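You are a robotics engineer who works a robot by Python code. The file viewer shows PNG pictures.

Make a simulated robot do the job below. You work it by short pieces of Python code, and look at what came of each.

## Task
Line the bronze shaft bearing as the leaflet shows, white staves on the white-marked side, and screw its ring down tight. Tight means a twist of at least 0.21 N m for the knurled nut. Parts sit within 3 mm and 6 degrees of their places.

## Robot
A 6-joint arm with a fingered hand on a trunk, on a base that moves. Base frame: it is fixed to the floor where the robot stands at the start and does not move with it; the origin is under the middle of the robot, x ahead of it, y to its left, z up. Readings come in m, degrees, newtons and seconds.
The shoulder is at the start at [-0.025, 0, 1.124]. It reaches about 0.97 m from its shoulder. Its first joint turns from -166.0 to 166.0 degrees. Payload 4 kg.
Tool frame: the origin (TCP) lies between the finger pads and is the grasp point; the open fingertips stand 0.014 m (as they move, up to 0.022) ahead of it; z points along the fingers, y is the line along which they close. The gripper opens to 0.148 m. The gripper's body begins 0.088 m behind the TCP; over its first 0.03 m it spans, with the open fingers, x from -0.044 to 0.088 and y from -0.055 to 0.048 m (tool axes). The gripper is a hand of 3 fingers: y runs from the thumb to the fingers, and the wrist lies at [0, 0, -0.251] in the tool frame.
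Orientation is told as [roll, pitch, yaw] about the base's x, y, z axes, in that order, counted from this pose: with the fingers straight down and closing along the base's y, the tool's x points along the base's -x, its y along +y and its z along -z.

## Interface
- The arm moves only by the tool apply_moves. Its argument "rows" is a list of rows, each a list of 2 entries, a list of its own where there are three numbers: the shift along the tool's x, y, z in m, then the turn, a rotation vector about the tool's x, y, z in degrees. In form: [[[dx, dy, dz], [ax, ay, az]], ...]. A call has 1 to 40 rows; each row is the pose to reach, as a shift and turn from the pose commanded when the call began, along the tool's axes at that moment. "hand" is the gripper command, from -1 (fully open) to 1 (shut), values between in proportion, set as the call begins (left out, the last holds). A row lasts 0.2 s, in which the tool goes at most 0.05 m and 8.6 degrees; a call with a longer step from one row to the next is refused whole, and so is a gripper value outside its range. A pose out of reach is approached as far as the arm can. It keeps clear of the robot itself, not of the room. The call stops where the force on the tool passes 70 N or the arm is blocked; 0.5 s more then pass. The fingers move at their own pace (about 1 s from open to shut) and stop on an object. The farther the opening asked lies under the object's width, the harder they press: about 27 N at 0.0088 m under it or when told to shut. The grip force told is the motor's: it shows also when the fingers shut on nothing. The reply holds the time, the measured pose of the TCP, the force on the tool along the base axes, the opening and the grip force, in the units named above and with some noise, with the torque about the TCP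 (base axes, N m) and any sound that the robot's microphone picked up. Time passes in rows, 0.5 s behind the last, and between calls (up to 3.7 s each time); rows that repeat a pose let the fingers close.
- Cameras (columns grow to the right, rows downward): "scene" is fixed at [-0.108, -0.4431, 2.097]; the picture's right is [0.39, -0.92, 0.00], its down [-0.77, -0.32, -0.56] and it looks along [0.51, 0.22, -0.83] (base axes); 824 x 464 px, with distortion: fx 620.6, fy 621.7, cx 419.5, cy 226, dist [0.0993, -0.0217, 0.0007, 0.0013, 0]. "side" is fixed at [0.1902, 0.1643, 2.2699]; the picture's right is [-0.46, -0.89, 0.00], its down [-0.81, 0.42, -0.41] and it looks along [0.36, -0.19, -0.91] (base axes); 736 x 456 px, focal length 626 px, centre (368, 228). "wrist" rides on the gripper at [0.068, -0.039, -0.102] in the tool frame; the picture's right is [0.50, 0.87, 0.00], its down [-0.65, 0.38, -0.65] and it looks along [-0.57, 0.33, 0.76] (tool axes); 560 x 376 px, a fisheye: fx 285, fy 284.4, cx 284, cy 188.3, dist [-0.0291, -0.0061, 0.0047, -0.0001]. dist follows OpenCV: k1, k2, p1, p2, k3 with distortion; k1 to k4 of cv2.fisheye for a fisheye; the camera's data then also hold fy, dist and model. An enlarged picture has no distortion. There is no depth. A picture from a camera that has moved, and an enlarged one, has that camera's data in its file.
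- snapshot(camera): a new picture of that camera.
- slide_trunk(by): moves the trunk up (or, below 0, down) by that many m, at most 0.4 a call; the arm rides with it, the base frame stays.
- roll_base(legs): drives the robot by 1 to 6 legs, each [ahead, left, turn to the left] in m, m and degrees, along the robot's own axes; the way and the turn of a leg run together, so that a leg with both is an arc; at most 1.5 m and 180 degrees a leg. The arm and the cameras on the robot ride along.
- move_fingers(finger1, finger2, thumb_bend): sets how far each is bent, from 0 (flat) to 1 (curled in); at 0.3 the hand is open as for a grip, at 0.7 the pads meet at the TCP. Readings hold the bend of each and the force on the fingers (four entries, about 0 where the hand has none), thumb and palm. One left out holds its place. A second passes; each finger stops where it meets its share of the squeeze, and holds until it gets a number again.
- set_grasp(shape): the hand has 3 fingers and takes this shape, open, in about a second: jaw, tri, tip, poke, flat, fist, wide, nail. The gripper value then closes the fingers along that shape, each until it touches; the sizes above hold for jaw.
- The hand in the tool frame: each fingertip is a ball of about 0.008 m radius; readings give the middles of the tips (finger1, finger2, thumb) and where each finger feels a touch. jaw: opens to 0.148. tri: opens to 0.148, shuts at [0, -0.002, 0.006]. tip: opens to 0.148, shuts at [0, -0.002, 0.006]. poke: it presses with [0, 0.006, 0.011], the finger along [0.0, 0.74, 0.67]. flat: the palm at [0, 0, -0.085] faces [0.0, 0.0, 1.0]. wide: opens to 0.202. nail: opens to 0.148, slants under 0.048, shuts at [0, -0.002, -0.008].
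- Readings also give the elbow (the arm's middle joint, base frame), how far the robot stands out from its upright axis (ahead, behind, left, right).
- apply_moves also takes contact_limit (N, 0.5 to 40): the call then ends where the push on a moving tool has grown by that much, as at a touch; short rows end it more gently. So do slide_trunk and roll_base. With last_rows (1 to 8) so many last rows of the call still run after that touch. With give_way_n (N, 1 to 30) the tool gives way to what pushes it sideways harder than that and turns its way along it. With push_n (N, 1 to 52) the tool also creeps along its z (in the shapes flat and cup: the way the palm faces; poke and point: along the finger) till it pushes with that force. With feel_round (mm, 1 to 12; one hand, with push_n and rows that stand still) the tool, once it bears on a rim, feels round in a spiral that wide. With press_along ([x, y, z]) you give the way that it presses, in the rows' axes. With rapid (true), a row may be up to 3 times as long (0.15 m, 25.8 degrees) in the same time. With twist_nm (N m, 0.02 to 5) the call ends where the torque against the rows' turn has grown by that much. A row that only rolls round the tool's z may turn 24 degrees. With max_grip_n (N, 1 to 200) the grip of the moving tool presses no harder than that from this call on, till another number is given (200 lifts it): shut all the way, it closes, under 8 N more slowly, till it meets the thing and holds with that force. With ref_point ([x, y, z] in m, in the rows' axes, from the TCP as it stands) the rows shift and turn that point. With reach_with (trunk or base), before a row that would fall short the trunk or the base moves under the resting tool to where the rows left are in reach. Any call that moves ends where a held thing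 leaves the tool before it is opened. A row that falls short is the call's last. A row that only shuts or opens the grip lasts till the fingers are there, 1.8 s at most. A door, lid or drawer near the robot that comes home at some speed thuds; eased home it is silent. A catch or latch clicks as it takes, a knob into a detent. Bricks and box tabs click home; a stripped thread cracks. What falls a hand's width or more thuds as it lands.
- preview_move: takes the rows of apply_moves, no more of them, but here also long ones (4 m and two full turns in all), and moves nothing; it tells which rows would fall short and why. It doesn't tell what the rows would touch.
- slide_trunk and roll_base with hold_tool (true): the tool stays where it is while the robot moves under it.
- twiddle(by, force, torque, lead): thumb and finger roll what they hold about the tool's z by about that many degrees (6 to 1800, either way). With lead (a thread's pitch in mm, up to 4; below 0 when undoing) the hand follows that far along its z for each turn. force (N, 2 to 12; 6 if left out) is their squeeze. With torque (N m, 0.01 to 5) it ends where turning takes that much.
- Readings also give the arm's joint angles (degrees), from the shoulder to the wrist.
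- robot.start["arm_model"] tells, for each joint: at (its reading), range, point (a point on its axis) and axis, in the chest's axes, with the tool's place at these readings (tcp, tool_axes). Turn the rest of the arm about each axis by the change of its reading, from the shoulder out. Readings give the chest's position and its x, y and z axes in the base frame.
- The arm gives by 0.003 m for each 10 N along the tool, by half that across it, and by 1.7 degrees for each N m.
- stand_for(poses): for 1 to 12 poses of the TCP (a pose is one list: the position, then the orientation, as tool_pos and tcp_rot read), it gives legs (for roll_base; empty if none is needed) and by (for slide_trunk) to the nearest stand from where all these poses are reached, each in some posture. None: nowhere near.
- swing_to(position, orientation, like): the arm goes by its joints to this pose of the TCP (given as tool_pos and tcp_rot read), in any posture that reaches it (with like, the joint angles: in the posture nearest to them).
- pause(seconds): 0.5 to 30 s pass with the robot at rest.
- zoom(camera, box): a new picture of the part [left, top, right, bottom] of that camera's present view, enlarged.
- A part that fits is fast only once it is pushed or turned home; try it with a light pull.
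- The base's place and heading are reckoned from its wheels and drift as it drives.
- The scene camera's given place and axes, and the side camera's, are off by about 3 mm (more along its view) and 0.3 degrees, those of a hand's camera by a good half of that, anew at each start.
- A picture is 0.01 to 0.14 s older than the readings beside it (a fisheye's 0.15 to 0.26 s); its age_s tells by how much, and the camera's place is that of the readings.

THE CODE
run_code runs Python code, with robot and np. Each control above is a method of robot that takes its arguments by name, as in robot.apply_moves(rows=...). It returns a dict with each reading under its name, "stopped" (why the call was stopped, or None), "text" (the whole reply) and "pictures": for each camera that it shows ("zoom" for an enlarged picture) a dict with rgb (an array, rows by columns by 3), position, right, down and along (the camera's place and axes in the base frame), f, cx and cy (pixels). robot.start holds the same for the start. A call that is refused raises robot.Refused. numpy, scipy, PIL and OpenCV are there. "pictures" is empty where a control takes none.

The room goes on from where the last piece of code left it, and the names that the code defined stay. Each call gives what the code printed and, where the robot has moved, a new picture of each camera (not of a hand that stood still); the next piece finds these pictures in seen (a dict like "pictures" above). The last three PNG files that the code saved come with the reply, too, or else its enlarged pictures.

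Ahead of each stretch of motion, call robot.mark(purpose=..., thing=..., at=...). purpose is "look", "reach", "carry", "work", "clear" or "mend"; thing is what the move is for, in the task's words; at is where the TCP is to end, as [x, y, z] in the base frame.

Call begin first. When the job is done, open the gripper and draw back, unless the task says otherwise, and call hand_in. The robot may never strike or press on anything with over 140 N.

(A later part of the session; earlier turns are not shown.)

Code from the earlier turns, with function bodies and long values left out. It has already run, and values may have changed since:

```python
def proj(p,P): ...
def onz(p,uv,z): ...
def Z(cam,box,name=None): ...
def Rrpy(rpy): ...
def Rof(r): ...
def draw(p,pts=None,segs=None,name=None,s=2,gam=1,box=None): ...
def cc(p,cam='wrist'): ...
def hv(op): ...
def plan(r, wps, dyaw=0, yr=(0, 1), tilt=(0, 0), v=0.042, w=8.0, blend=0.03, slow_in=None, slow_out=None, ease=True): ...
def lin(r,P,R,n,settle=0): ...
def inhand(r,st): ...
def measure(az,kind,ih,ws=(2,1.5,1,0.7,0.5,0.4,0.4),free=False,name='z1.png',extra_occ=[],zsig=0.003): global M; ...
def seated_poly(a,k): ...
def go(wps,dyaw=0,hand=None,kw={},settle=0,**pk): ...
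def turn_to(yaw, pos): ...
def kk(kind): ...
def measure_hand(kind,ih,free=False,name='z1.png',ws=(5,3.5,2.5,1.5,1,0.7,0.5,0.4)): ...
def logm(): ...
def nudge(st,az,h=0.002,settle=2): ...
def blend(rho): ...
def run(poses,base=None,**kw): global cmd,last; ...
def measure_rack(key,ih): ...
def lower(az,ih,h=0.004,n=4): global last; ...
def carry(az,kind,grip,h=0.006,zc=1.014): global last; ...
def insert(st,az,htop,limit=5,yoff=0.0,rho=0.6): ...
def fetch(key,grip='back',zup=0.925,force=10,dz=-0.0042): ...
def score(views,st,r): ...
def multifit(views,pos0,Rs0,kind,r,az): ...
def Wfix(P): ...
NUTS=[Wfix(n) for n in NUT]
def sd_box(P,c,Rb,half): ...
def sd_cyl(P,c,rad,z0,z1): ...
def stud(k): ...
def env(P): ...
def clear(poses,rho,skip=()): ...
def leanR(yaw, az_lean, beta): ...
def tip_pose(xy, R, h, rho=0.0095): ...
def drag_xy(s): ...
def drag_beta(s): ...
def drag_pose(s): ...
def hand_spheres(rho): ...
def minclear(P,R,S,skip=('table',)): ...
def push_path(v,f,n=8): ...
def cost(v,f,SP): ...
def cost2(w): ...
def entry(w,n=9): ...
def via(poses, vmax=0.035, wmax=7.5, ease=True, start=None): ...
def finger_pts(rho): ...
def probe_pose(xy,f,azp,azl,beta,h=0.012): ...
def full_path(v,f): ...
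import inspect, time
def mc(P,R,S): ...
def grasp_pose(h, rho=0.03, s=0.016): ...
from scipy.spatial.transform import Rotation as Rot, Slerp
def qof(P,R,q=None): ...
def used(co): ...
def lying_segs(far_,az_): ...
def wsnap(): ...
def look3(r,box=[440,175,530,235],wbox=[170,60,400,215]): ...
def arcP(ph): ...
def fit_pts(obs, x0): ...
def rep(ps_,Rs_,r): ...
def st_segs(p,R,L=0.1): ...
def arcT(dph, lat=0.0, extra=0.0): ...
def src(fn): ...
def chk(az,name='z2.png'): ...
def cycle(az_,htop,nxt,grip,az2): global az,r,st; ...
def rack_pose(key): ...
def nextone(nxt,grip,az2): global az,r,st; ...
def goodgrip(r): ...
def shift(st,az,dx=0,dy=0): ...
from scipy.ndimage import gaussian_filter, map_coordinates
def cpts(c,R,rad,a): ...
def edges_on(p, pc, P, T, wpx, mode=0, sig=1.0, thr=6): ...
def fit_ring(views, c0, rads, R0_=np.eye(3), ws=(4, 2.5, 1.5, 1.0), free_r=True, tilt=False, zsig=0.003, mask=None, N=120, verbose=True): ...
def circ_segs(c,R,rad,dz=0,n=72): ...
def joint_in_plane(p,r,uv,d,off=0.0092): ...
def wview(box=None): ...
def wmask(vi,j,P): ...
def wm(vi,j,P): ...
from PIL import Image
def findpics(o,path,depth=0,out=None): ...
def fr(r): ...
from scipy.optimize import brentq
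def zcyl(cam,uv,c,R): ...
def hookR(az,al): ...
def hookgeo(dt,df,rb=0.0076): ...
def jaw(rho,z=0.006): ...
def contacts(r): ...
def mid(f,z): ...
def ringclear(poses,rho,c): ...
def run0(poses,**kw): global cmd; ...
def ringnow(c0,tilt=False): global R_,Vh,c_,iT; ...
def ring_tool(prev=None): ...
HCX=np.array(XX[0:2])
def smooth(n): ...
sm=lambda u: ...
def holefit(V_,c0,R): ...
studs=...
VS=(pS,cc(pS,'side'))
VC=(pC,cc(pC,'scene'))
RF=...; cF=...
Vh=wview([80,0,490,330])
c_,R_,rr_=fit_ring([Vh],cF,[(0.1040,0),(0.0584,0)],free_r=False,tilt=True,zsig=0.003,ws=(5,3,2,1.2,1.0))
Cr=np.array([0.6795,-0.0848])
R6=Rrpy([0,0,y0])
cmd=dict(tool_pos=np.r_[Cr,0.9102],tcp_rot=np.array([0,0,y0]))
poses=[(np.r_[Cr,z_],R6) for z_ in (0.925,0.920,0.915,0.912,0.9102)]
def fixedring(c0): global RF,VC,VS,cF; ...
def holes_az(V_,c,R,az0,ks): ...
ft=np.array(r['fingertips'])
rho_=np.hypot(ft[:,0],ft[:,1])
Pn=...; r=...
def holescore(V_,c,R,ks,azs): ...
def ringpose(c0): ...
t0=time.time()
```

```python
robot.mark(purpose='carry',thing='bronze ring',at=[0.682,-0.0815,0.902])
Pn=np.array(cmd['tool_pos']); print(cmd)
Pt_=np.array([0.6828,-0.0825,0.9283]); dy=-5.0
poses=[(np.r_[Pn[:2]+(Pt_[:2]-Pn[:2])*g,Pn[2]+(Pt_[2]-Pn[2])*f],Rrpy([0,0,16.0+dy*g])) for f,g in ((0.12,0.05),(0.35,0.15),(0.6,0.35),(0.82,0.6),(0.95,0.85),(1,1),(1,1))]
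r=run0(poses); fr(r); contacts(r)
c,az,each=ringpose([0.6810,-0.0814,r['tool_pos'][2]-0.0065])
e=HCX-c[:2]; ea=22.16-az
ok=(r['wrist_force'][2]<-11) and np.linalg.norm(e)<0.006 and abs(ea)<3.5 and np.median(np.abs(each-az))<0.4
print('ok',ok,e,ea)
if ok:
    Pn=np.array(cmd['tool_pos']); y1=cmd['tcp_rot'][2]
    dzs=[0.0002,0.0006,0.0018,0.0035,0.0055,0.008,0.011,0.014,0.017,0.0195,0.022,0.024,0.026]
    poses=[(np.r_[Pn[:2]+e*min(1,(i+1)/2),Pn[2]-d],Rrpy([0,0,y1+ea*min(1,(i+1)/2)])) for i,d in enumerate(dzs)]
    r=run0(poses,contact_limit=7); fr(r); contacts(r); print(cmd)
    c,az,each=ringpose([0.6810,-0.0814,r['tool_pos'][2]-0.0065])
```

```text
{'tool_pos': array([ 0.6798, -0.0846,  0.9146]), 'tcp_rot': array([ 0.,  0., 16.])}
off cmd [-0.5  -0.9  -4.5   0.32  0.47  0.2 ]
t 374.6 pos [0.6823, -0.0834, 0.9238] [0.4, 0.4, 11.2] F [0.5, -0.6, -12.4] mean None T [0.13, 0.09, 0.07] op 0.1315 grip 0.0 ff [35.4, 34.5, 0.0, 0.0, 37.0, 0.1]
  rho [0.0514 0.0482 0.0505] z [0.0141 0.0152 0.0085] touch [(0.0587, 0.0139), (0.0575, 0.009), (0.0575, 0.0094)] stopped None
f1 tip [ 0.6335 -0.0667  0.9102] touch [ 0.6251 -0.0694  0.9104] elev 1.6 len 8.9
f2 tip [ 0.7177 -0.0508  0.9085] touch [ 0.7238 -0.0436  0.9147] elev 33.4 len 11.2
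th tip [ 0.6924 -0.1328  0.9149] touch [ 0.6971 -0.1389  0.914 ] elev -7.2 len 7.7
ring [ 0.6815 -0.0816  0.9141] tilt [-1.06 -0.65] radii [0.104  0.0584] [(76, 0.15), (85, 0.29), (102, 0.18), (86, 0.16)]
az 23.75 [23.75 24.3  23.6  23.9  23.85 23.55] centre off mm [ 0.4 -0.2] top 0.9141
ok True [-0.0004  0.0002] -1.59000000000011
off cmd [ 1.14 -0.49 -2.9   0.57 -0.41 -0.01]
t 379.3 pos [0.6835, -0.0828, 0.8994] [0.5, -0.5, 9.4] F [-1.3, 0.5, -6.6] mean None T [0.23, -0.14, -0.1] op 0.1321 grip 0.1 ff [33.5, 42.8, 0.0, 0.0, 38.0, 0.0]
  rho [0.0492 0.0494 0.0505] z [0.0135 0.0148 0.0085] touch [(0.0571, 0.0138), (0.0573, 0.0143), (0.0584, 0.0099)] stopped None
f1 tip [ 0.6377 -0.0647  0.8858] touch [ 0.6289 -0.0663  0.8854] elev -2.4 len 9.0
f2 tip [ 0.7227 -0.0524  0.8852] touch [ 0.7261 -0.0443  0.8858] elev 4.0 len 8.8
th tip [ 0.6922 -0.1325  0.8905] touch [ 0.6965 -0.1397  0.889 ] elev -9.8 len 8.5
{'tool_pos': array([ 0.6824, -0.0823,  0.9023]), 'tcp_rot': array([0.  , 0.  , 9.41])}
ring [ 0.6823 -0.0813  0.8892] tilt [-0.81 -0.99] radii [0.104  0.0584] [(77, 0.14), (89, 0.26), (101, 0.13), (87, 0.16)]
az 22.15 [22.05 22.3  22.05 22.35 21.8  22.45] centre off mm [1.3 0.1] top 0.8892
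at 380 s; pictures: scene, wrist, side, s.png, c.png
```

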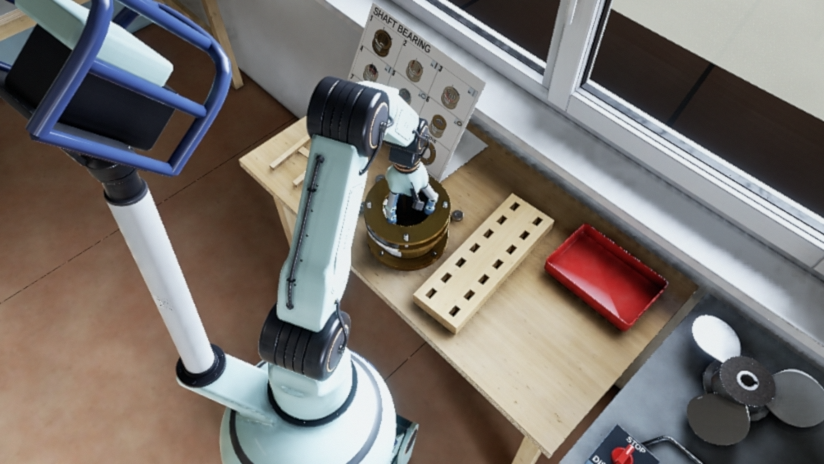

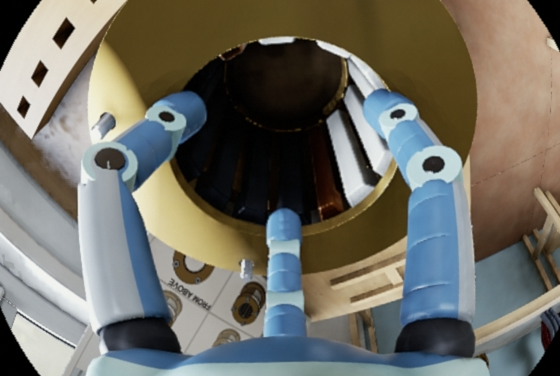

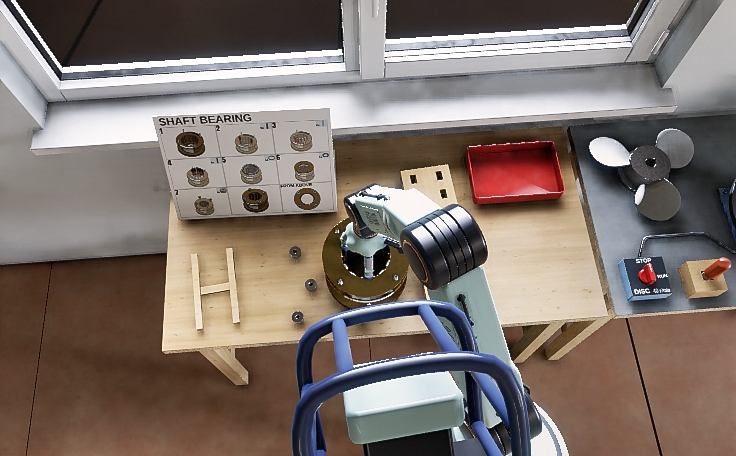

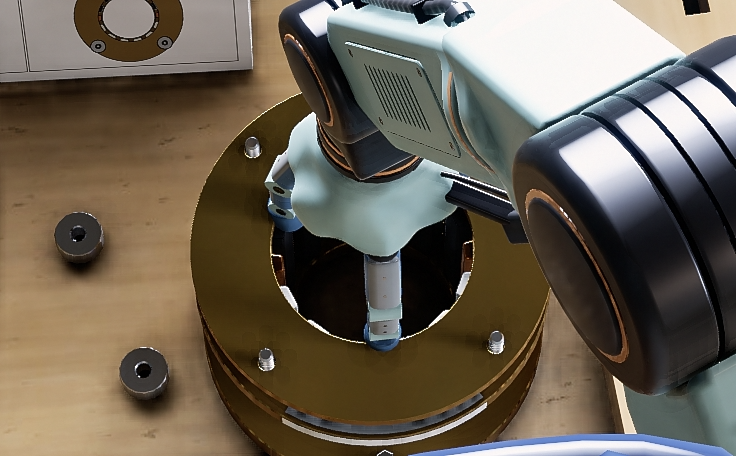

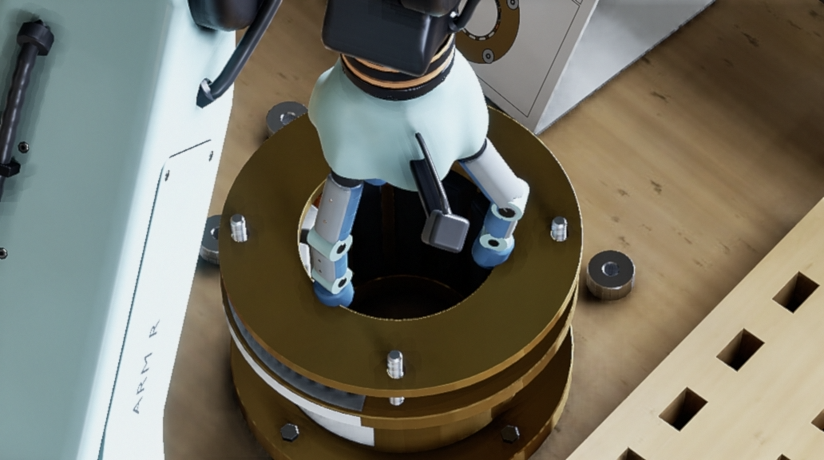

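```python
robot.mark(purpose='clear',thing='bronze ring',at=[0.682,-0.082,0.96])
Pn=np.array(cmd['tool_pos']); Rn=Rof(cmd)
r=run0([(Pn+[0,0,-d],Rn) for d in (0.0005,0.001,0.0015,0.002,0.002)],hand=hv(0.052)); fr(r); contacts(r)
c,az,each=ringpose([0.6815,-0.0814,0.886])
print(src(env)); print(src(hand_spheres))
```

```text
off cmd [ 0.74 -0.79 -1.3   0.12 -0.08  0.09]
t 381.1 pos [0.6831, -0.0831, 0.899] [0.1, -0.1, 9.5] F [-0.2, 0.5, 0.4] mean None T [0.01, 0.01, -0.01] op 0.0522 grip 0.1 ff [0.0, 0.0, 0.0, 0.0, 0.0, 0.1]
  rho [0.0348 0.0346 0.0318] z [0.006  0.0056 0.0059] touch [] stopped None
f1 no touch [ 0.6503 -0.0713  0.893 ]
f2 no touch [ 0.7101 -0.0615  0.8935]
th no touch [ 0.6881 -0.1145  0.893 ]
ring [ 0.6821 -0.081   0.8848] tilt [-0.47  0.5 ] radii [0.104  0.0584] [(77, 0.13), (91, 0.29), (97, 0.16), (98, 0.14)]
az 22.2 [22.2  22.3  22.05 22.4  22.05 22.1 ] centre off mm [1.1 0.4] top 0.8848
rz XX 7 [] () =>Rk
 =>d
 sd_cyl P XX None 3 0.104 XX 2 [] 0.012 - XX 2 [] () d flange =>None
 sd_cyl P XX None 3 0.08 TZ XX 2 [] () d body =>None
 sd_cyl P XX None 3 0.104 TZ TZ 0.016 + () d foot =>None
 sd_cyl P XX None 3 0.067 XX 2 [] XX 2 [] 0.02 + () d staves =>None
 np min range 4 () =>k
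 sd_cyl P stud k () 0.004 XX 2 [] XX 2 [] 0.0455 + () <BACKWARD> ;
 =>k
 0 () d stud =>None
 np array (0.8861, -0.2904, 0) () Rk np array (-0.1935, -0.0652, 0) () @ + =>c
 TZ 0.797 + 2 / c 2 =>None
 sd_box Rk np array 0.1935 0.0652 0.797 TZ - 2 / () () d rack =>None
 present <IF_FALSE> np min present =>k
 sd_box P rack_pt k -0.007 -0.05 () Rk np array (0.0124, 0.007, 0.05) () () <BACKWARD> ;
 =>k
 0 () d racked =>None
 np min NUTS =>n
 sd_cyl 0.0143 TZ 0.774 () <BACKWARD> ;
 =>n
 0 () d nut =>None
 np array (0.878, -0.092, 0.758) () =>a
 np array (1.0454, 0.2925, 0.758) () =>b
 np array (1.002, -0.151, 1.03) () =>('t', 'b')
 a - np linalg norm - () / =>('e1', 't')
 a - =>('e2', 'e2')
 e1 @ * -= =>e2
 np linalg norm e2 () =>('h', 'e2')
 h /= =>e2
 sd_box e1 0.21 * + * 2 / + np c_ np cross () [] np array 0.21 h 2 / 0.003 () () d leaflet =>None
 P None None 2 [] TZ - d table =>None
 d ;
 =>k
 ;
 =>k
 ;
 =>n

=>S
 zip np array (0.866, 0.5, 0) (-0.866, 0.5, 0) (0, -1, 0) () np broadcast_to rho 3 () () =>('u', 'ro')
 finger_pts ro () =>('a', 'z')
 * 0 0 z + <BACKWARD> ;
 =>z
 =>a
 =>('tp', 'j1')
 =>('j2', 'b')
 S tp 0.0092 0 += =>S
 0.0095 0.0105 0.0105 0.012 0.012 0.0135 0.003 * + 0.004 * + (0, 0, -0.05) + 0.015 0.016 =>('a_', 'b_')
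 =>('r0', 'r1')
 S np linspace 0.25 1 4 () =>s
 a_ 1 s - * * + r0 1 s - * * + 1 <BACKWARD> ;
 =>s
 += =>S
 <BACKWARD> ;
 <BACKWARD> ;
 np arange -0.097 -0.2 -0.012 () =>z
 S np arange 18 () np pi * 9 / =>a
 0.037 np cos a () * 0.037 np sin a () * z 0.012 2 <BACKWARD> ;
 =>a
 += =>S
 <BACKWARD> ;
 S (-0.22, -0.25) =>z
 0 0 z 0.058 3 <BACKWARD> ;
 =>z
 += =>S
 S ((0.072, -0.042, -0.107, 0.018, 4), (0.058, -0.034, -0.125, 0.013, 4), (0.045, -0.026, -0.14, 0.013, 4)) += =>S
 np array S () ;
 =>z
 =>a
 ;
 =>s
 ;
 =>a
 ;
 =>z
at 381 s; pictures: scene, wrist, side, s.png, c.png
```

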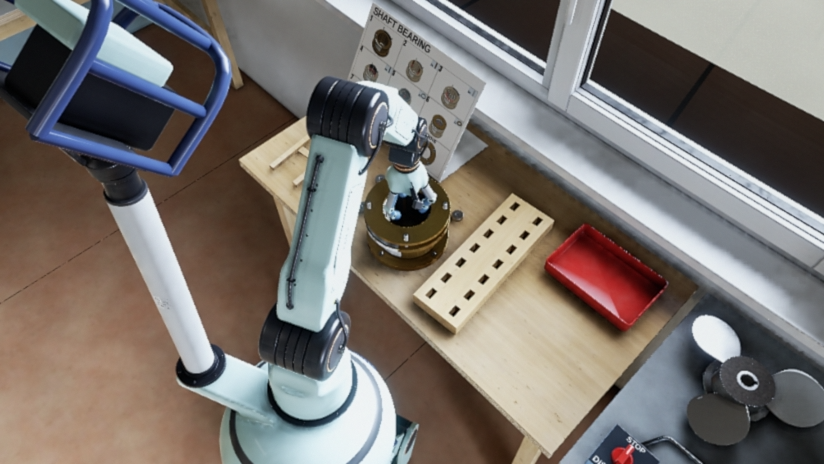

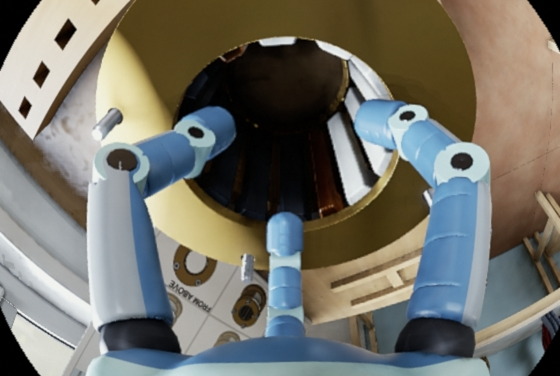

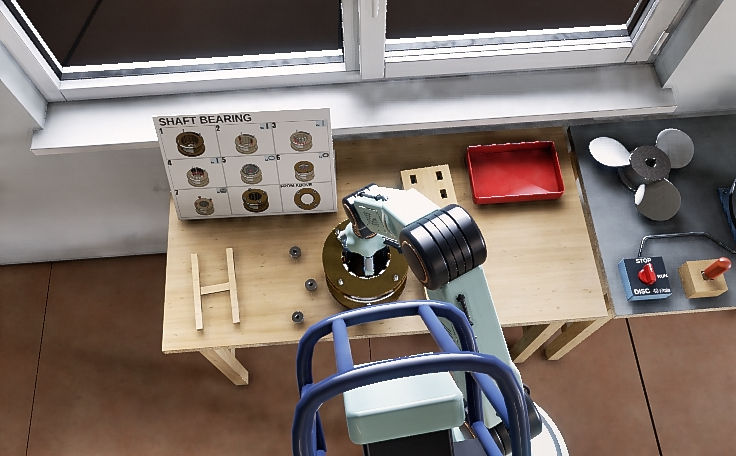

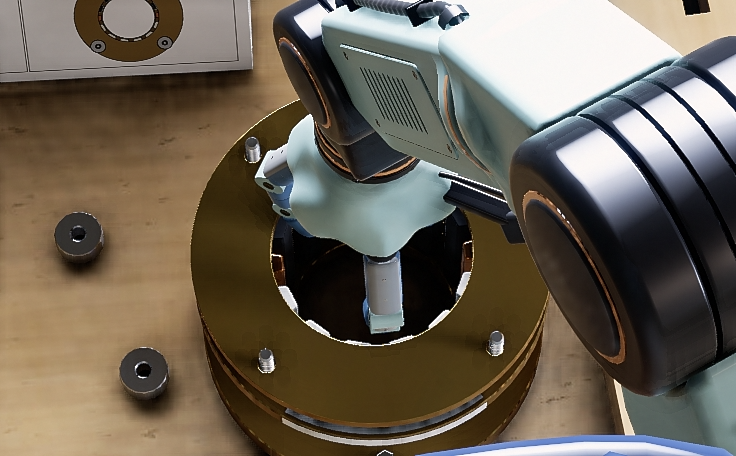

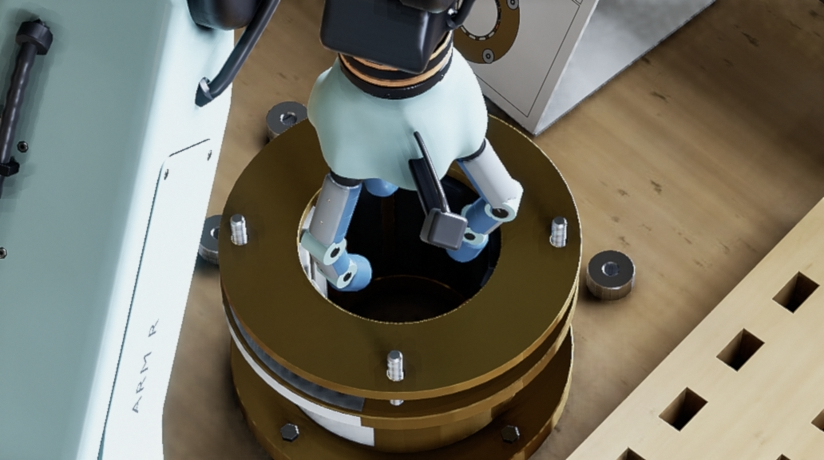

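```python
Vs3=wview([80,95,135,150]); Image.fromarray(Vs3[0]['rgb']).save('/tmp/w.png')
a=Z('scene',[385,228,425,255],None); b=Z('side',[190,190,225,218],None); c2=Z('scene',[345,85,385,118],None)
im=Image.new('RGB',(1560,920))
im.paste(Image.fromarray(a['rgb']),(0,0)); im.paste(Image.fromarray(b['rgb']),(824,0)); im.paste(Image.fromarray(c2['rgb']),(0,460))
d=Z('side',[238,182,325,218],None); im.paste(Image.fromarray(d['rgb']),(824,460))
im.save('/tmp/s.png'); VSt=(a,cc(a,'scene'))
```

```text
at 381 s; pictures: w.png, s.png
```

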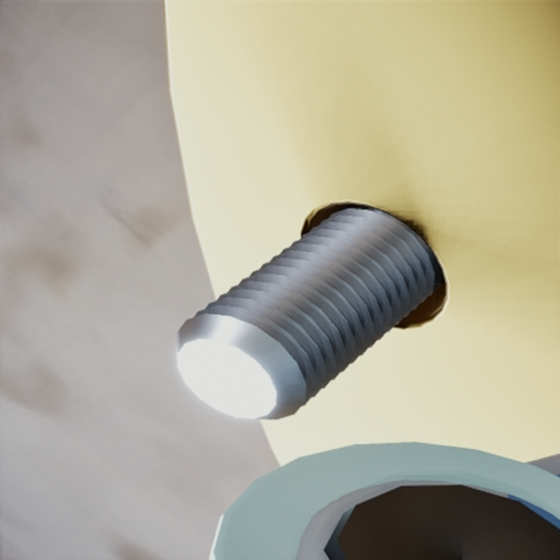

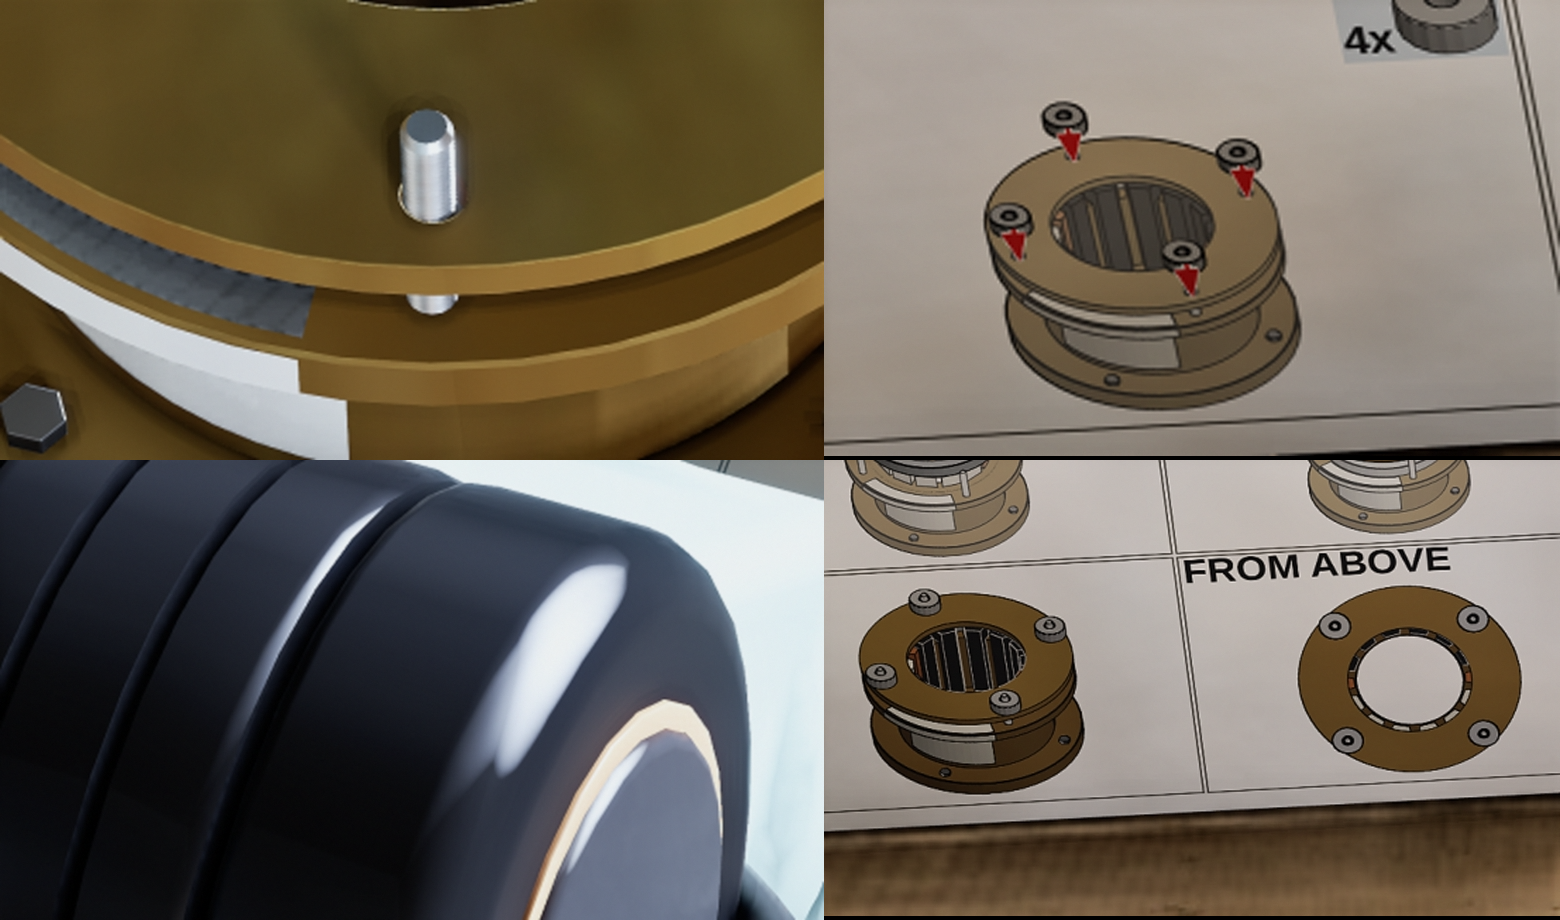

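```python
cam=Vs3[1]
# stud 3 in this picture: top centre and the hole
top=onz(cam,(228,378),0.9048); print('stud3 top by wrist',top.round(4),studs[3])
to_cam=cam['position']-top; to_cam[2]=0; to_cam/=np.linalg.norm(to_cam)
g=Vs3[0]['rgb'].astype(float).mean(2)
zs=np.arange(0.886,0.902,0.00002)
for ang in (-50,-30,30,50):
    d=Rot.from_euler('z',ang,degrees=True).apply(to_cam)
    uv=proj(cam,np.c_[np.tile(top[:2]+0.004*d[:2],(len(zs),1)),zs]); s_=map_coordinates(g,[uv[:,1],uv[:,0]],order=1); s_=s_-gaussian_filter(s_,60)
    ps_=np.arange(0.0008,0.003,0.000005); F_=[np.sum(s_*np.exp(2j*np.pi*zs/p_)) for p_ in ps_]; j=np.argmax(np.abs(F_))
    print(ang,'pitch',round(ps_[j]*1000,3),round(abs(F_[j])/len(zs),2),'phase',np.degrees(np.angle(np.sum(s_*np.exp(2j*np.pi*(zs-0.894)/0.00125)))).round())
print(NUTS)
NV={}
ims=[]
for i,nn_ in enumerate(NUTS):
    P_=np.r_[nn_[:2],0.774]
    vs_=[]
    for camn in ('side','scene'):
        full=robot.snapshot(camera=camn)['pictures'][camn]; uv=proj(full,P_[None])[0]
        pz=Z(camn,[uv[0]-20,uv[1]-12,uv[0]+20,uv[1]+12],None); vs_.append((pz,cc(pz,camn))); ims.append(np.array(Image.fromarray(pz['rgb']).resize((400,240))))
    NV[i]=vs_
Image.fromarray(np.vstack([np.hstack(ims[0::2]),np.hstack(ims[1::2])])).save('/tmp/s.png')
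```

```text
stud3 top by wrist [ 0.7162 -0.1678  0.9048] [ 0.7155 -0.1659]
-50 pitch 1.24 2.28 phase -68.0
-30 pitch 1.245 8.04 phase -44.0
30 pitch 1.225 0.55 phase 85.0
50 pitch 1.24 5.37 phase -58.0
[array([0.8163, 0.0559, 0.7719]), array([0.7163, 0.0576, 0.7723]), array([0.6546, 0.1223, 0.7725]), array([ 0.7848, -0.1785,  0.7742])]
at 381 s; pictures: s.png
```

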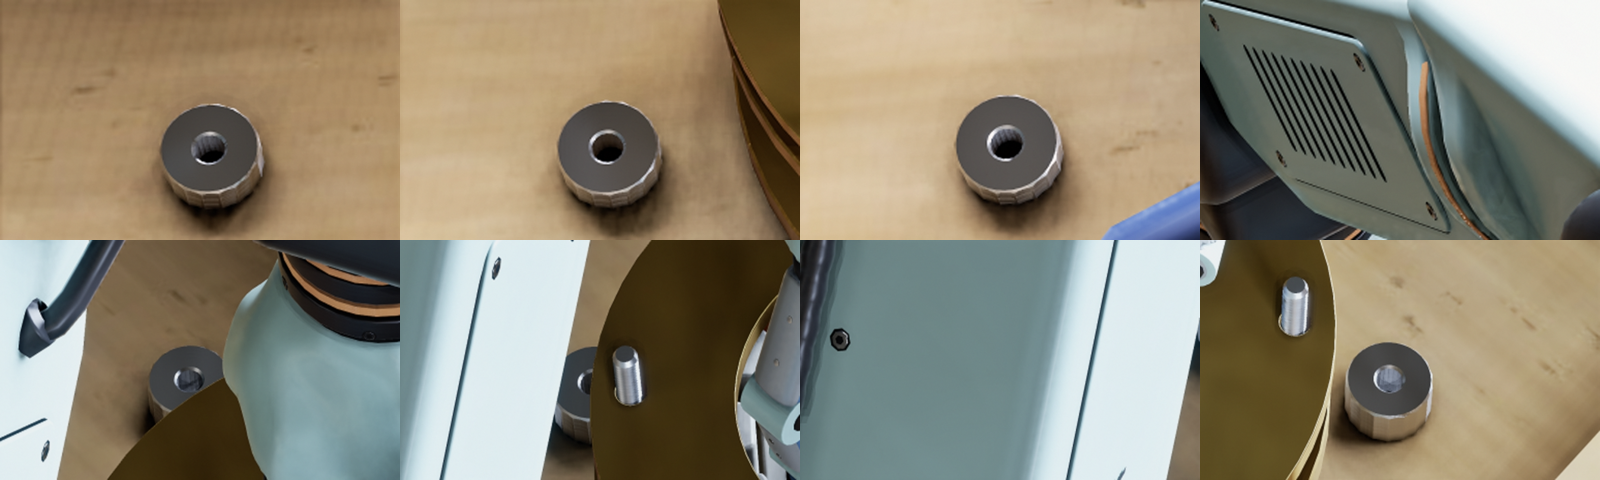

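```python
NC={}
for i in range(4):
    V_=NV[i][0] if i<3 else NV[i][1]
    uv0=[(209,147),(607,146),(1005,142),(1389,378)][i]
    H_,W_=V_[0]['rgb'].shape[:2]
    u_=((uv0[0]%400)*W_/400,(uv0[1]%240)*H_/240)
    c0=onz(V_[1],u_,0.7745)
    c,_,rr=fit_ring([V_],c0,[(0.0136,0),(0.0048,0)],free_r=True,tilt=False,zsig=1e-6,ws=(1.2,0.8,0.6),N=64); NC[i]=c
# height from the scene view of nut 3
V_=NV[3][1]; H_,W_=V_[0]['rgb'].shape[:2]
for uv in ((1389,440),):
    u_=((uv[0]%400)*W_/400,(uv[1]%240)*H_/240); print('bottom z',zcyl(V_[1],u_,NC[3],0.0142) if False else brentq(lambda z:np.hypot(*(onz(V_[1],u_,z)[:2]-NC[3][:2]))-0.0142,0.75,0.772))
NUTS_ALL=list(NUTS); left=[0,1,2,3]; done_studs=[]
def clear2(poses,rho,nut=None,stud_k=None):
    S=hand_spheres(rho); out={}
    for i,(P_,R_) in enumerate(poses):
        W_=S[:,:3]@R_.T+P_; d=env(W_); d.pop('nut',None); d.pop('stud',None); d.pop('racked',None)
        d['ring']=sd_cyl(W_,np.r_[HCX+[0.001,0.0003],0],0.104,0.877,0.8855)
        for k in left:
            if k!=nut: d[f'nut{k}']=sd_cyl(W_,NC[k],0.0143,0.76,0.775)
        for k in range(4):
            if k!=stud_k: d[f'stud{k}']=sd_cyl(W_,np.r_[studs[k],0],0.0143 if k in done_studs else 0.004,0.88,0.905)
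        for k_,v in d.items():
            v=v-S[:,3]; j=v.argmin()
            if k_ not in out or v[j]*1000<out[k_][0]: out[k_]=(round(float(v[j])*1000,1),i,('tip','link','body','wrist','cam')[int(S[j,4])])
    return {k_:v for k_,v in out.items() if v[0]<25}
ZG=0.7612+0.0098+0.006
for i in range(4):
    out_=np.r_[NC[i][:2]-HCX,0]; dist=np.linalg.norm(out_); out_/=dist
    print('nut',i,round(dist,4),round(np.degrees(np.arctan2(out_[1],out_[0])),1))
    for tl_ in (0,5,9,13):
        row=[]
        for yaw in range(-90,271,15):
            R_=Rot.from_rotvec(np.cross([0,0,1.],out_)*np.radians(tl_)).as_matrix()@Rrpy([0,0,yaw])
            P_=np.r_[NC[i][:2],ZG-0.006+0.027*np.sin(np.radians(tl_))*0.5]-R_[:,2]*0.006
            c=clear2([(P_,R_)],0.028,nut=i); c.pop('table',None)
            row.append(int(min([v[0] for v in c.values()]+[25])))
        print(' tilt',tl_,row)
        if min(row)>10: break
print(list(range(-90,271,15)))
```

```text
ring [0.8145 0.0564 0.7745] tilt [ 0. -0.] radii [0.0142 0.005 ] [(64, 0.1), (61, 0.15)]
ring [0.7148 0.0581 0.7745] tilt [0. 0.] radii [0.0142 0.0045] [(64, 0.09), (64, 0.07)]
ring [0.6532 0.1226 0.7745] tilt [0. 0.] radii [0.0142 0.0045] [(64, 0.07), (63, 0.07)]
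ring [ 0.7841 -0.1786  0.7745] tilt [ 0. -0.] radii [0.0141 0.0054] [(64, 0.02), (57, 0.03)]
bottom z 0.7607706254188606
nut 0 0.1919 45.9
 tilt 0 [25, 25, 25, 25, 23, 4, -9, -14, -10, 3, 21, 25, 25, 25, 25, 25, 25, 25, 25, 25, 25, 25, 25, 25, 25]
 tilt 5 [25, 25, 25, 25, 25, 14, 2, -2, 1, 13, 25, 25, 25, 25, 25, 25, 25, 25, 25, 25, 25, 25, 25, 25, 25]
 tilt 9 [25, 25, 25, 25, 25, 23, 11, 7, 11, 22, 25, 25, 25, 25, 25, 25, 25, 25, 25, 25, 25, 25, 25, 25, 25]
 tilt 13 [25, 25, 25, 25, 25, 25, 21, 17, 21, 25, 25, 25, 25, 25, 25, 25, 25, 25, 25, 25, 25, 25, 25, 25, 25]
nut 1 0.1435 76.4
 tilt 0 [-9, -9, -9, -9, -10, -12, -17, -19, -19, -19, -19, -19, -19, -12, -11, -9, -9, -9, -9, -9, -10, -12, -11, -9, -9]
 tilt 5 [0, 0, 0, 0, -6, -8, -7, -12, -11, -11, -11, -12, -11, -8, -7, -1, 0, 0, 0, 0, -6, -8, -7, -1, 0]
 tilt 9 [6, 7, 6, 3, -2, -3, -2, -7, -6, -5, -6, -7, -3, -3, -2, 1, 6, 7, 6, 3, -2, -3, -2, 1, 6]
 tilt 13 [12, 14, 13, 5, 0, -3, -1, -2, -1, 0, -1, -2, 0, -3, -1, 4, 12, 14, 13, 5, 0, -3, -1, 4, 12]
nut 2 0.2059 97.8
 tilt 0 [25, 25, 25, 25, 25, 25, 25, 25, 25, 10, 1, 1, 10, 25, 25, 25, 25, 25, 25, 25, 25, 25, 25, 25, 25]
 tilt 5 [25, 25, 25, 25, 25, 25, 25, 25, 25, 21, 12, 12, 20, 25, 25, 25, 25, 25, 25, 25, 25, 25, 25, 25, 25]
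nut 3 0.1417 -43.3
 tilt 0 [-19, -19, -19, -19, -19, -14, -13, -11, -11, -11, -11, -11, -12, -14, -13, -11, -11, -11, -11, -11, -12, -14, -19, -19, -19]
 tilt 5 [-11, -11, -11, -17, -12, -10, -8, -3, -2, -2, -2, -2, -8, -10, -8, -3, -2, -2, -2, -2, -8, -10, -9, -12, -11]
 tilt 9 [-6, -5, -6, -17, -3, -5, -3, 0, 5, 5, 4, 1, -2, -5, -3, 0, 5, 5, 4, 1, -2, -5, -3, -7, -6]
 tilt 13 [-1, 0, -3, -9, -2, -4, -3, 2, 10, 12, 11, 4, -2, -4, -3, 2, 10, 12, 11, 4, -2, -4, -3, -3, -1]
[-90, -75, -60, -45, -30, -15, 0, 15, 30, 45, 60, 75, 90, 105, 120, 135, 150, 165, 180, 195, 210, 225, 240, 255, 270]
at 381 s; pictures: none, as the robot has not moved
```

```python
cmd=dict(tool_pos=np.array([0.6826,-0.0825,0.8999]),tcp_rot=np.array([0,0,9.41]))
robot.mark(purpose='reach',thing='knurled nut',at=[0.6532,0.1226,0.777])
Hv=np.r_[NC[2][:2],0.83]
poses=plan(cmd,[[0.6826,-0.0825,0.945],[0.660,0.075,0.945],Hv],dyaw=-9.41-20,yr=(0.15,0.85),blend=0.045)
print(len(poses),clear2(poses,0.034)); print(clear2([poses[-1]],0.083))
```

```text
11 {'staves': (21.4, 0, 'tip'), 'ring': (14.8, 0, 'tip')}
{}
at 381 s; pictures: none, as the robot has not moved
```

```python
r=run(poses,base=cmd); fr(r)
r=robot.set_grasp(shape='tip'); last=r; fr(r)
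def wzoom(P,half=0.03):
    full=wsnap(); uv=proj(full,np.array(P)[None])[0]; d=np.linalg.norm(np.array(P)-full['position'])
    h=max(14,285*half/d); x0=np.clip(uv[0]-h,0,560-2*h); y0_=np.clip(uv[1]-h,0,376-2*h)
    return wview([x0,y0_,x0+2*h,y0_+2*h])
def impliedTCP(V_): return V_[0]['position']-Rof(last)@np.array([0.068,-0.039,-0.102])
def measnut(c0,name='/tmp/w.png'):
    V_=wzoom(c0)
    c,_,rr=fit_ring([V_],np.array(c0),[(0.0140,0),(0.0048,0)],free_r=True,tilt=False,zsig=1e-6,ws=(3,2,1.2,0.7),N=64)
    draw(V_[1],segs=circ_segs(c,np.eye(3),rr[0])+circ_segs(c,np.eye(3),rr[1]),name=name)
    iT=impliedTCP(V_); print('nut',c.round(4),'nut-iT',((c-iT)*1000).round(1),'iT-cmd',((iT-cmd['tool_pos'])*1000).round(1))
    return c,iT,V_
c,iT,V_=measnut(NC[2]+[0,0,0.0005])
```

```text
off cmd [-0.17  1.07 -1.   -0.22 -0.03 -0.1 ]
t 383.7 pos [0.653, 0.1237, 0.829] [-0.2, -0.1, -20.1] F [-0.3, 0.3, 0.1] mean None T [-0.01, 0.01, 0.0] op 0.0516 grip 0.0 ff [0.0, 0.0, 0.1, 0.1, 0.1, 0.0]
  rho [0.0348 0.0337 0.0341] z [0.006  0.0056 0.0061] touch [] stopped None
t 384.6 pos [0.6532, 0.1233, 0.8294] [-0.1, -0.1, -20.1] F [0.6, -0.7, 0.7] mean None T [0.03, -0.02, 0.0] op 0.1431 grip 0.0 ff [0.0, 0.1, 0.0, 0.1, 0.0, 0.0]
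  rho [0.0815 0.0807 0.0809] z [0.0075 0.0075 0.0073] touch [] stopped None
ring [0.6535 0.1202 0.775 ] tilt [-0.  0.] radii [0.0141 0.0052] [(64, 0.06), (51, 0.1)]
nut [0.6535 0.1202 0.775 ] nut-iT [ -0.7  -1.8 -55.8] iT-cmd [ 1.1 -0.8  0.9]
at 385 s; pictures: scene, wrist, side, w.png
```

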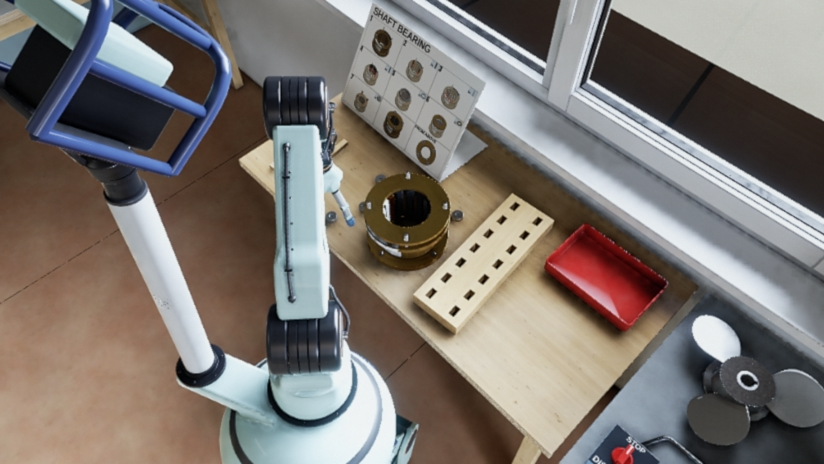

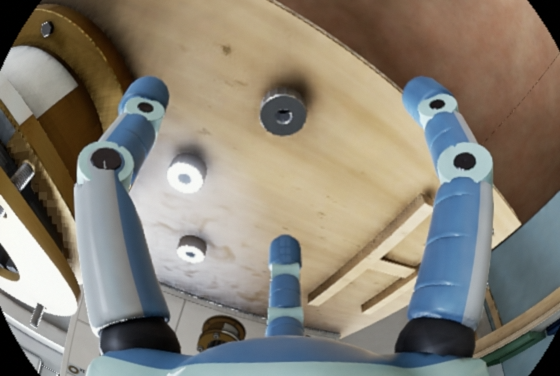

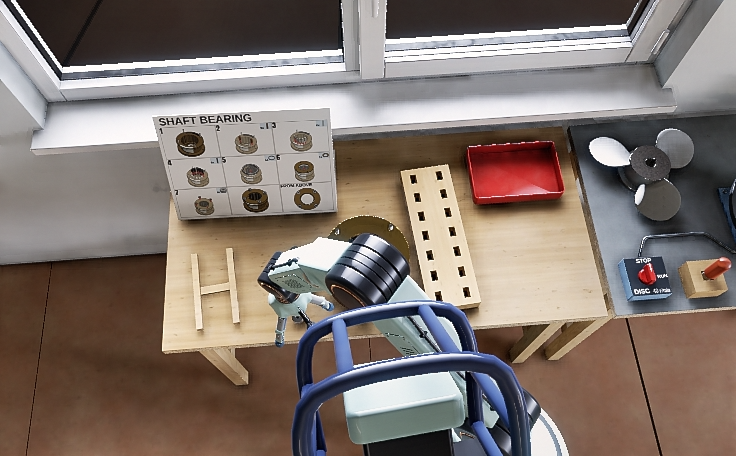

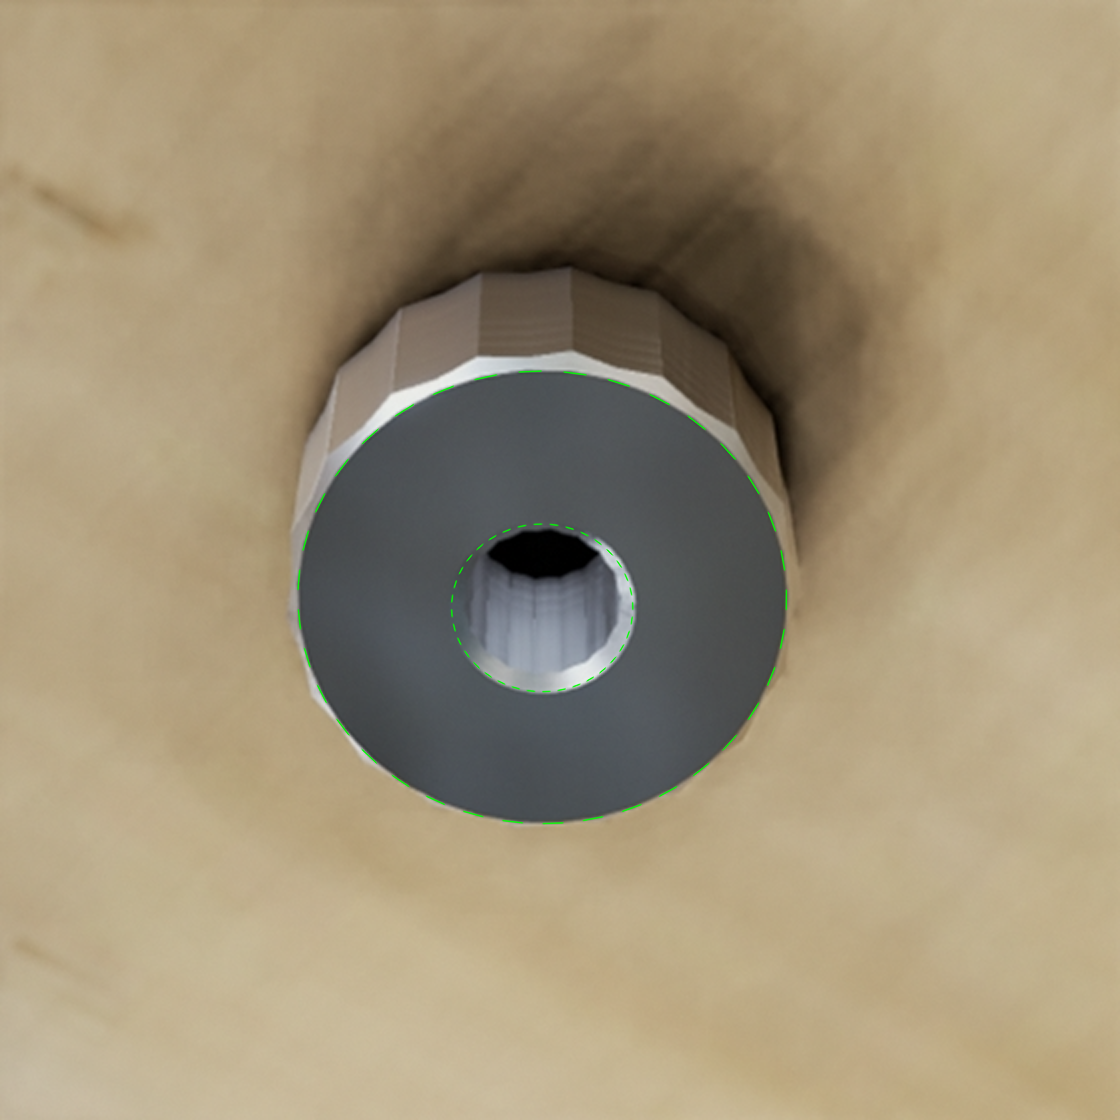

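```python
Pg=np.array([0.6530,0.1215,0.7775])
poses=plan(cmd,[Pg],slow_in=True,v=0.014)
print(len(poses))
r=run(poses,base=cmd,hand=hv(0.042),max_grip_n=10); fr(r); contacts(r)
c,iT,V_=measnut(NC[2]+[0,-0.002,0.0005])
```

```text
4
off cmd [-1.4   0.8   1.   -0.13 -0.06 -0.09]
t 385.9 pos [0.6516, 0.1223, 0.7785] [-0.1, -0.1, -20.1] F [-0.5, 0.8, -0.3] mean None T [0.0, -0.01, -0.02] op 0.086 grip 0.0 ff [0.0, 0.0, 0.0, 0.0, 0.0, 0.0]
  rho [0.0459 0.0439 0.053 ] z [0.006  0.0058 0.0051] touch [] stopped None
f1 no touch [0.6222 0.1575 0.7724]
f2 no touch [0.6949 0.1294 0.7727]
th no touch [0.6334 0.0725 0.7735]
ring [0.652  0.1197 0.775 ] tilt [-0.  0.] radii [0.014  0.0052] [(63, 0.06), (55, 0.08)]
nut [0.652  0.1197 0.775 ] nut-iT [-0.9 -0.3 -3.6] iT-cmd [ 0.2 -1.6  0.9]
at 386 s; pictures: scene, wrist, side, w.png
```

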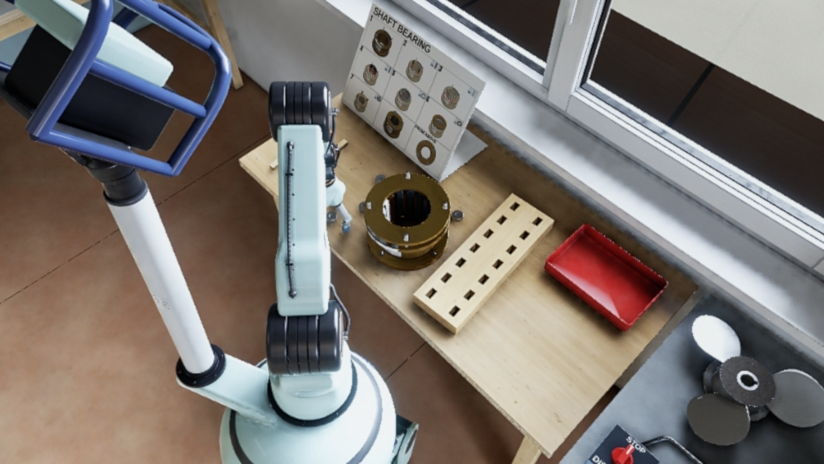

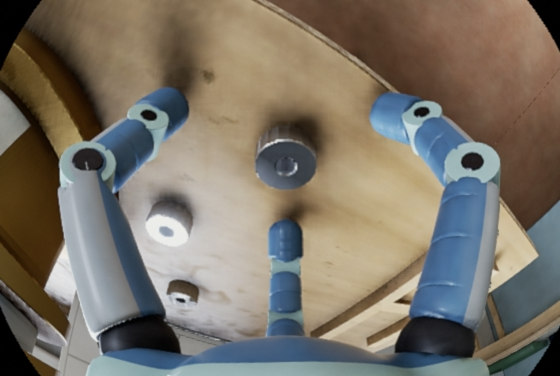

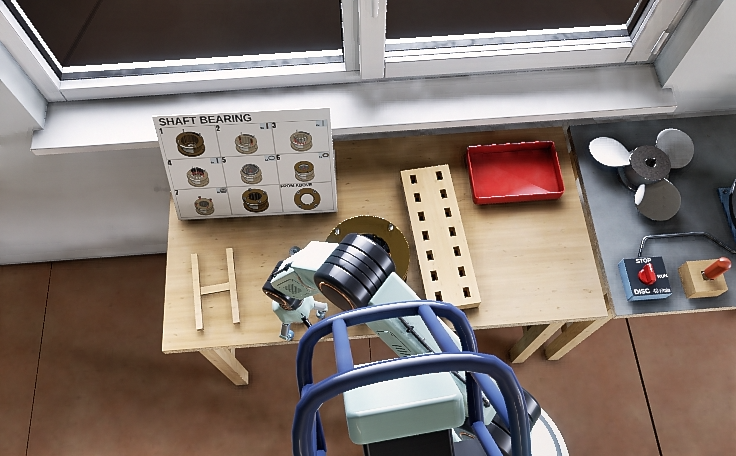

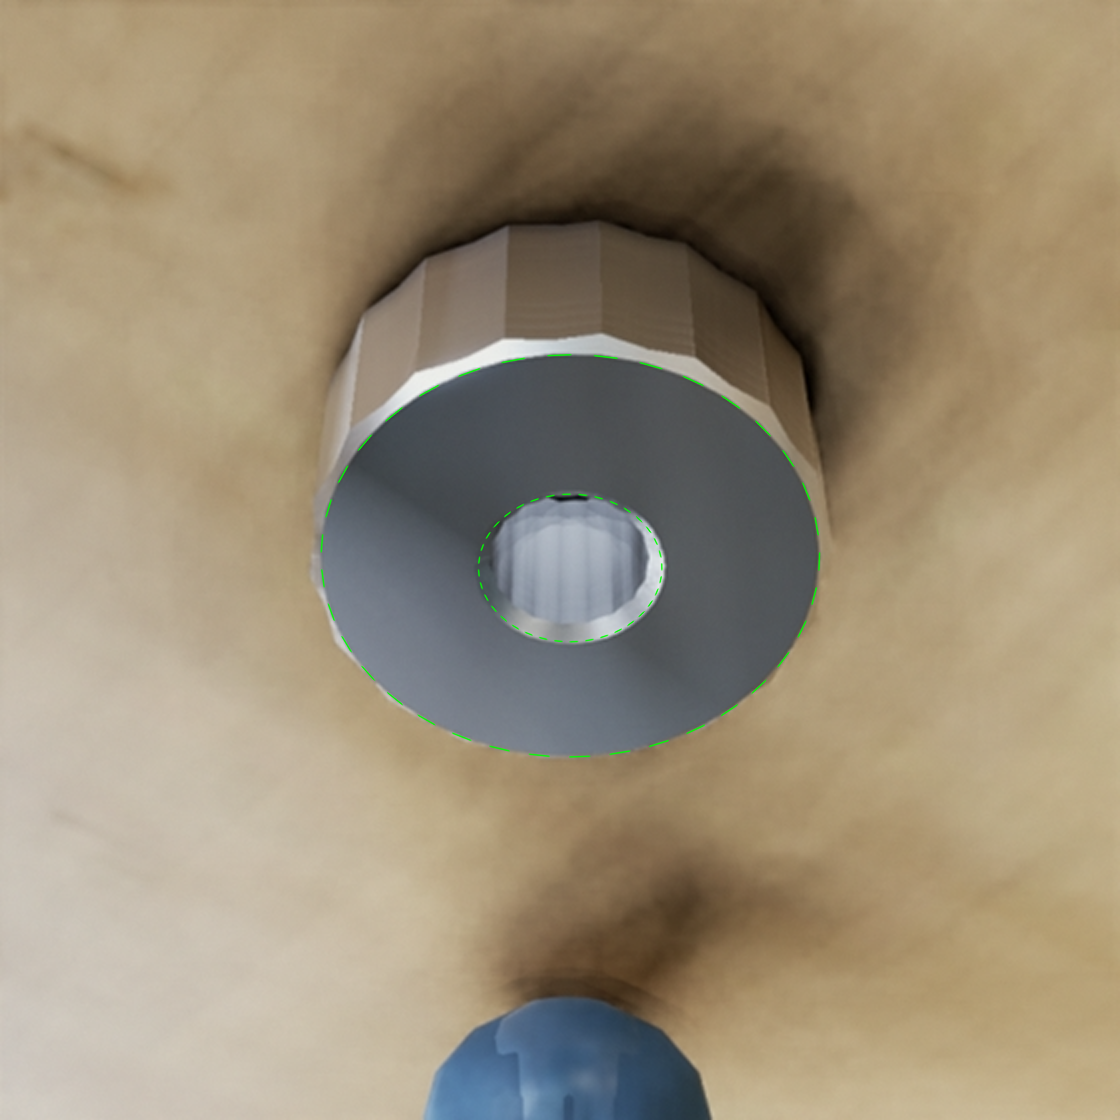

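```python
Pn=np.array(cmd['tool_pos']); Rn=Rof(cmd)
Pg=np.r_[Pn[:2]+[-0.0005,-0.0002],Pn[2]-0.0016]
r=run([(Pg,Rn)]*2,base=cmd,hand=1.0); fr(r); contacts(r)
c,iT,V_=measnut(NC[2]+[-0.001,-0.002,0.0005])
```

```text
off cmd [ 0.91  0.38  2.15 -0.11 -0.05 -0.07]
t 387.5 pos [0.6532, 0.1218, 0.7782] [-0.1, -0.1, -20.1] F [0.8, 1.0, 1.1] mean None T [0.03, 0.01, 0.02] op 0.0258 grip 0.1 ff [1.6, 1.5, 0.0, 0.0, 0.0, 0.0]
  rho [0.0212 0.0217 0.0234] z [0.0063 0.0064 0.0065] touch [(0.0133, 0.0071), (0.0151, 0.0072), None] stopped None
f1 tip [0.6392 0.1378 0.7718] touch [0.6456 0.1328 0.7711] elev -5.5 len 8.1
f2 tip [0.6748 0.1243 0.7718] touch [0.668  0.1245 0.771 ] elev -6.8 len 6.8
th no touch [0.6447 0.1    0.7717]
ring [0.6531 0.1206 0.775 ] tilt [-0.  0.] radii [0.0141 0.0052] [(63, 0.06), (57, 0.09)]
nut [0.6531 0.1206 0.775 ] nut-iT [-0.5 -0.2 -2.8] iT-cmd [ 1.2 -0.6  1.4]
at 388 s; pictures: scene, wrist, side, w.png
```

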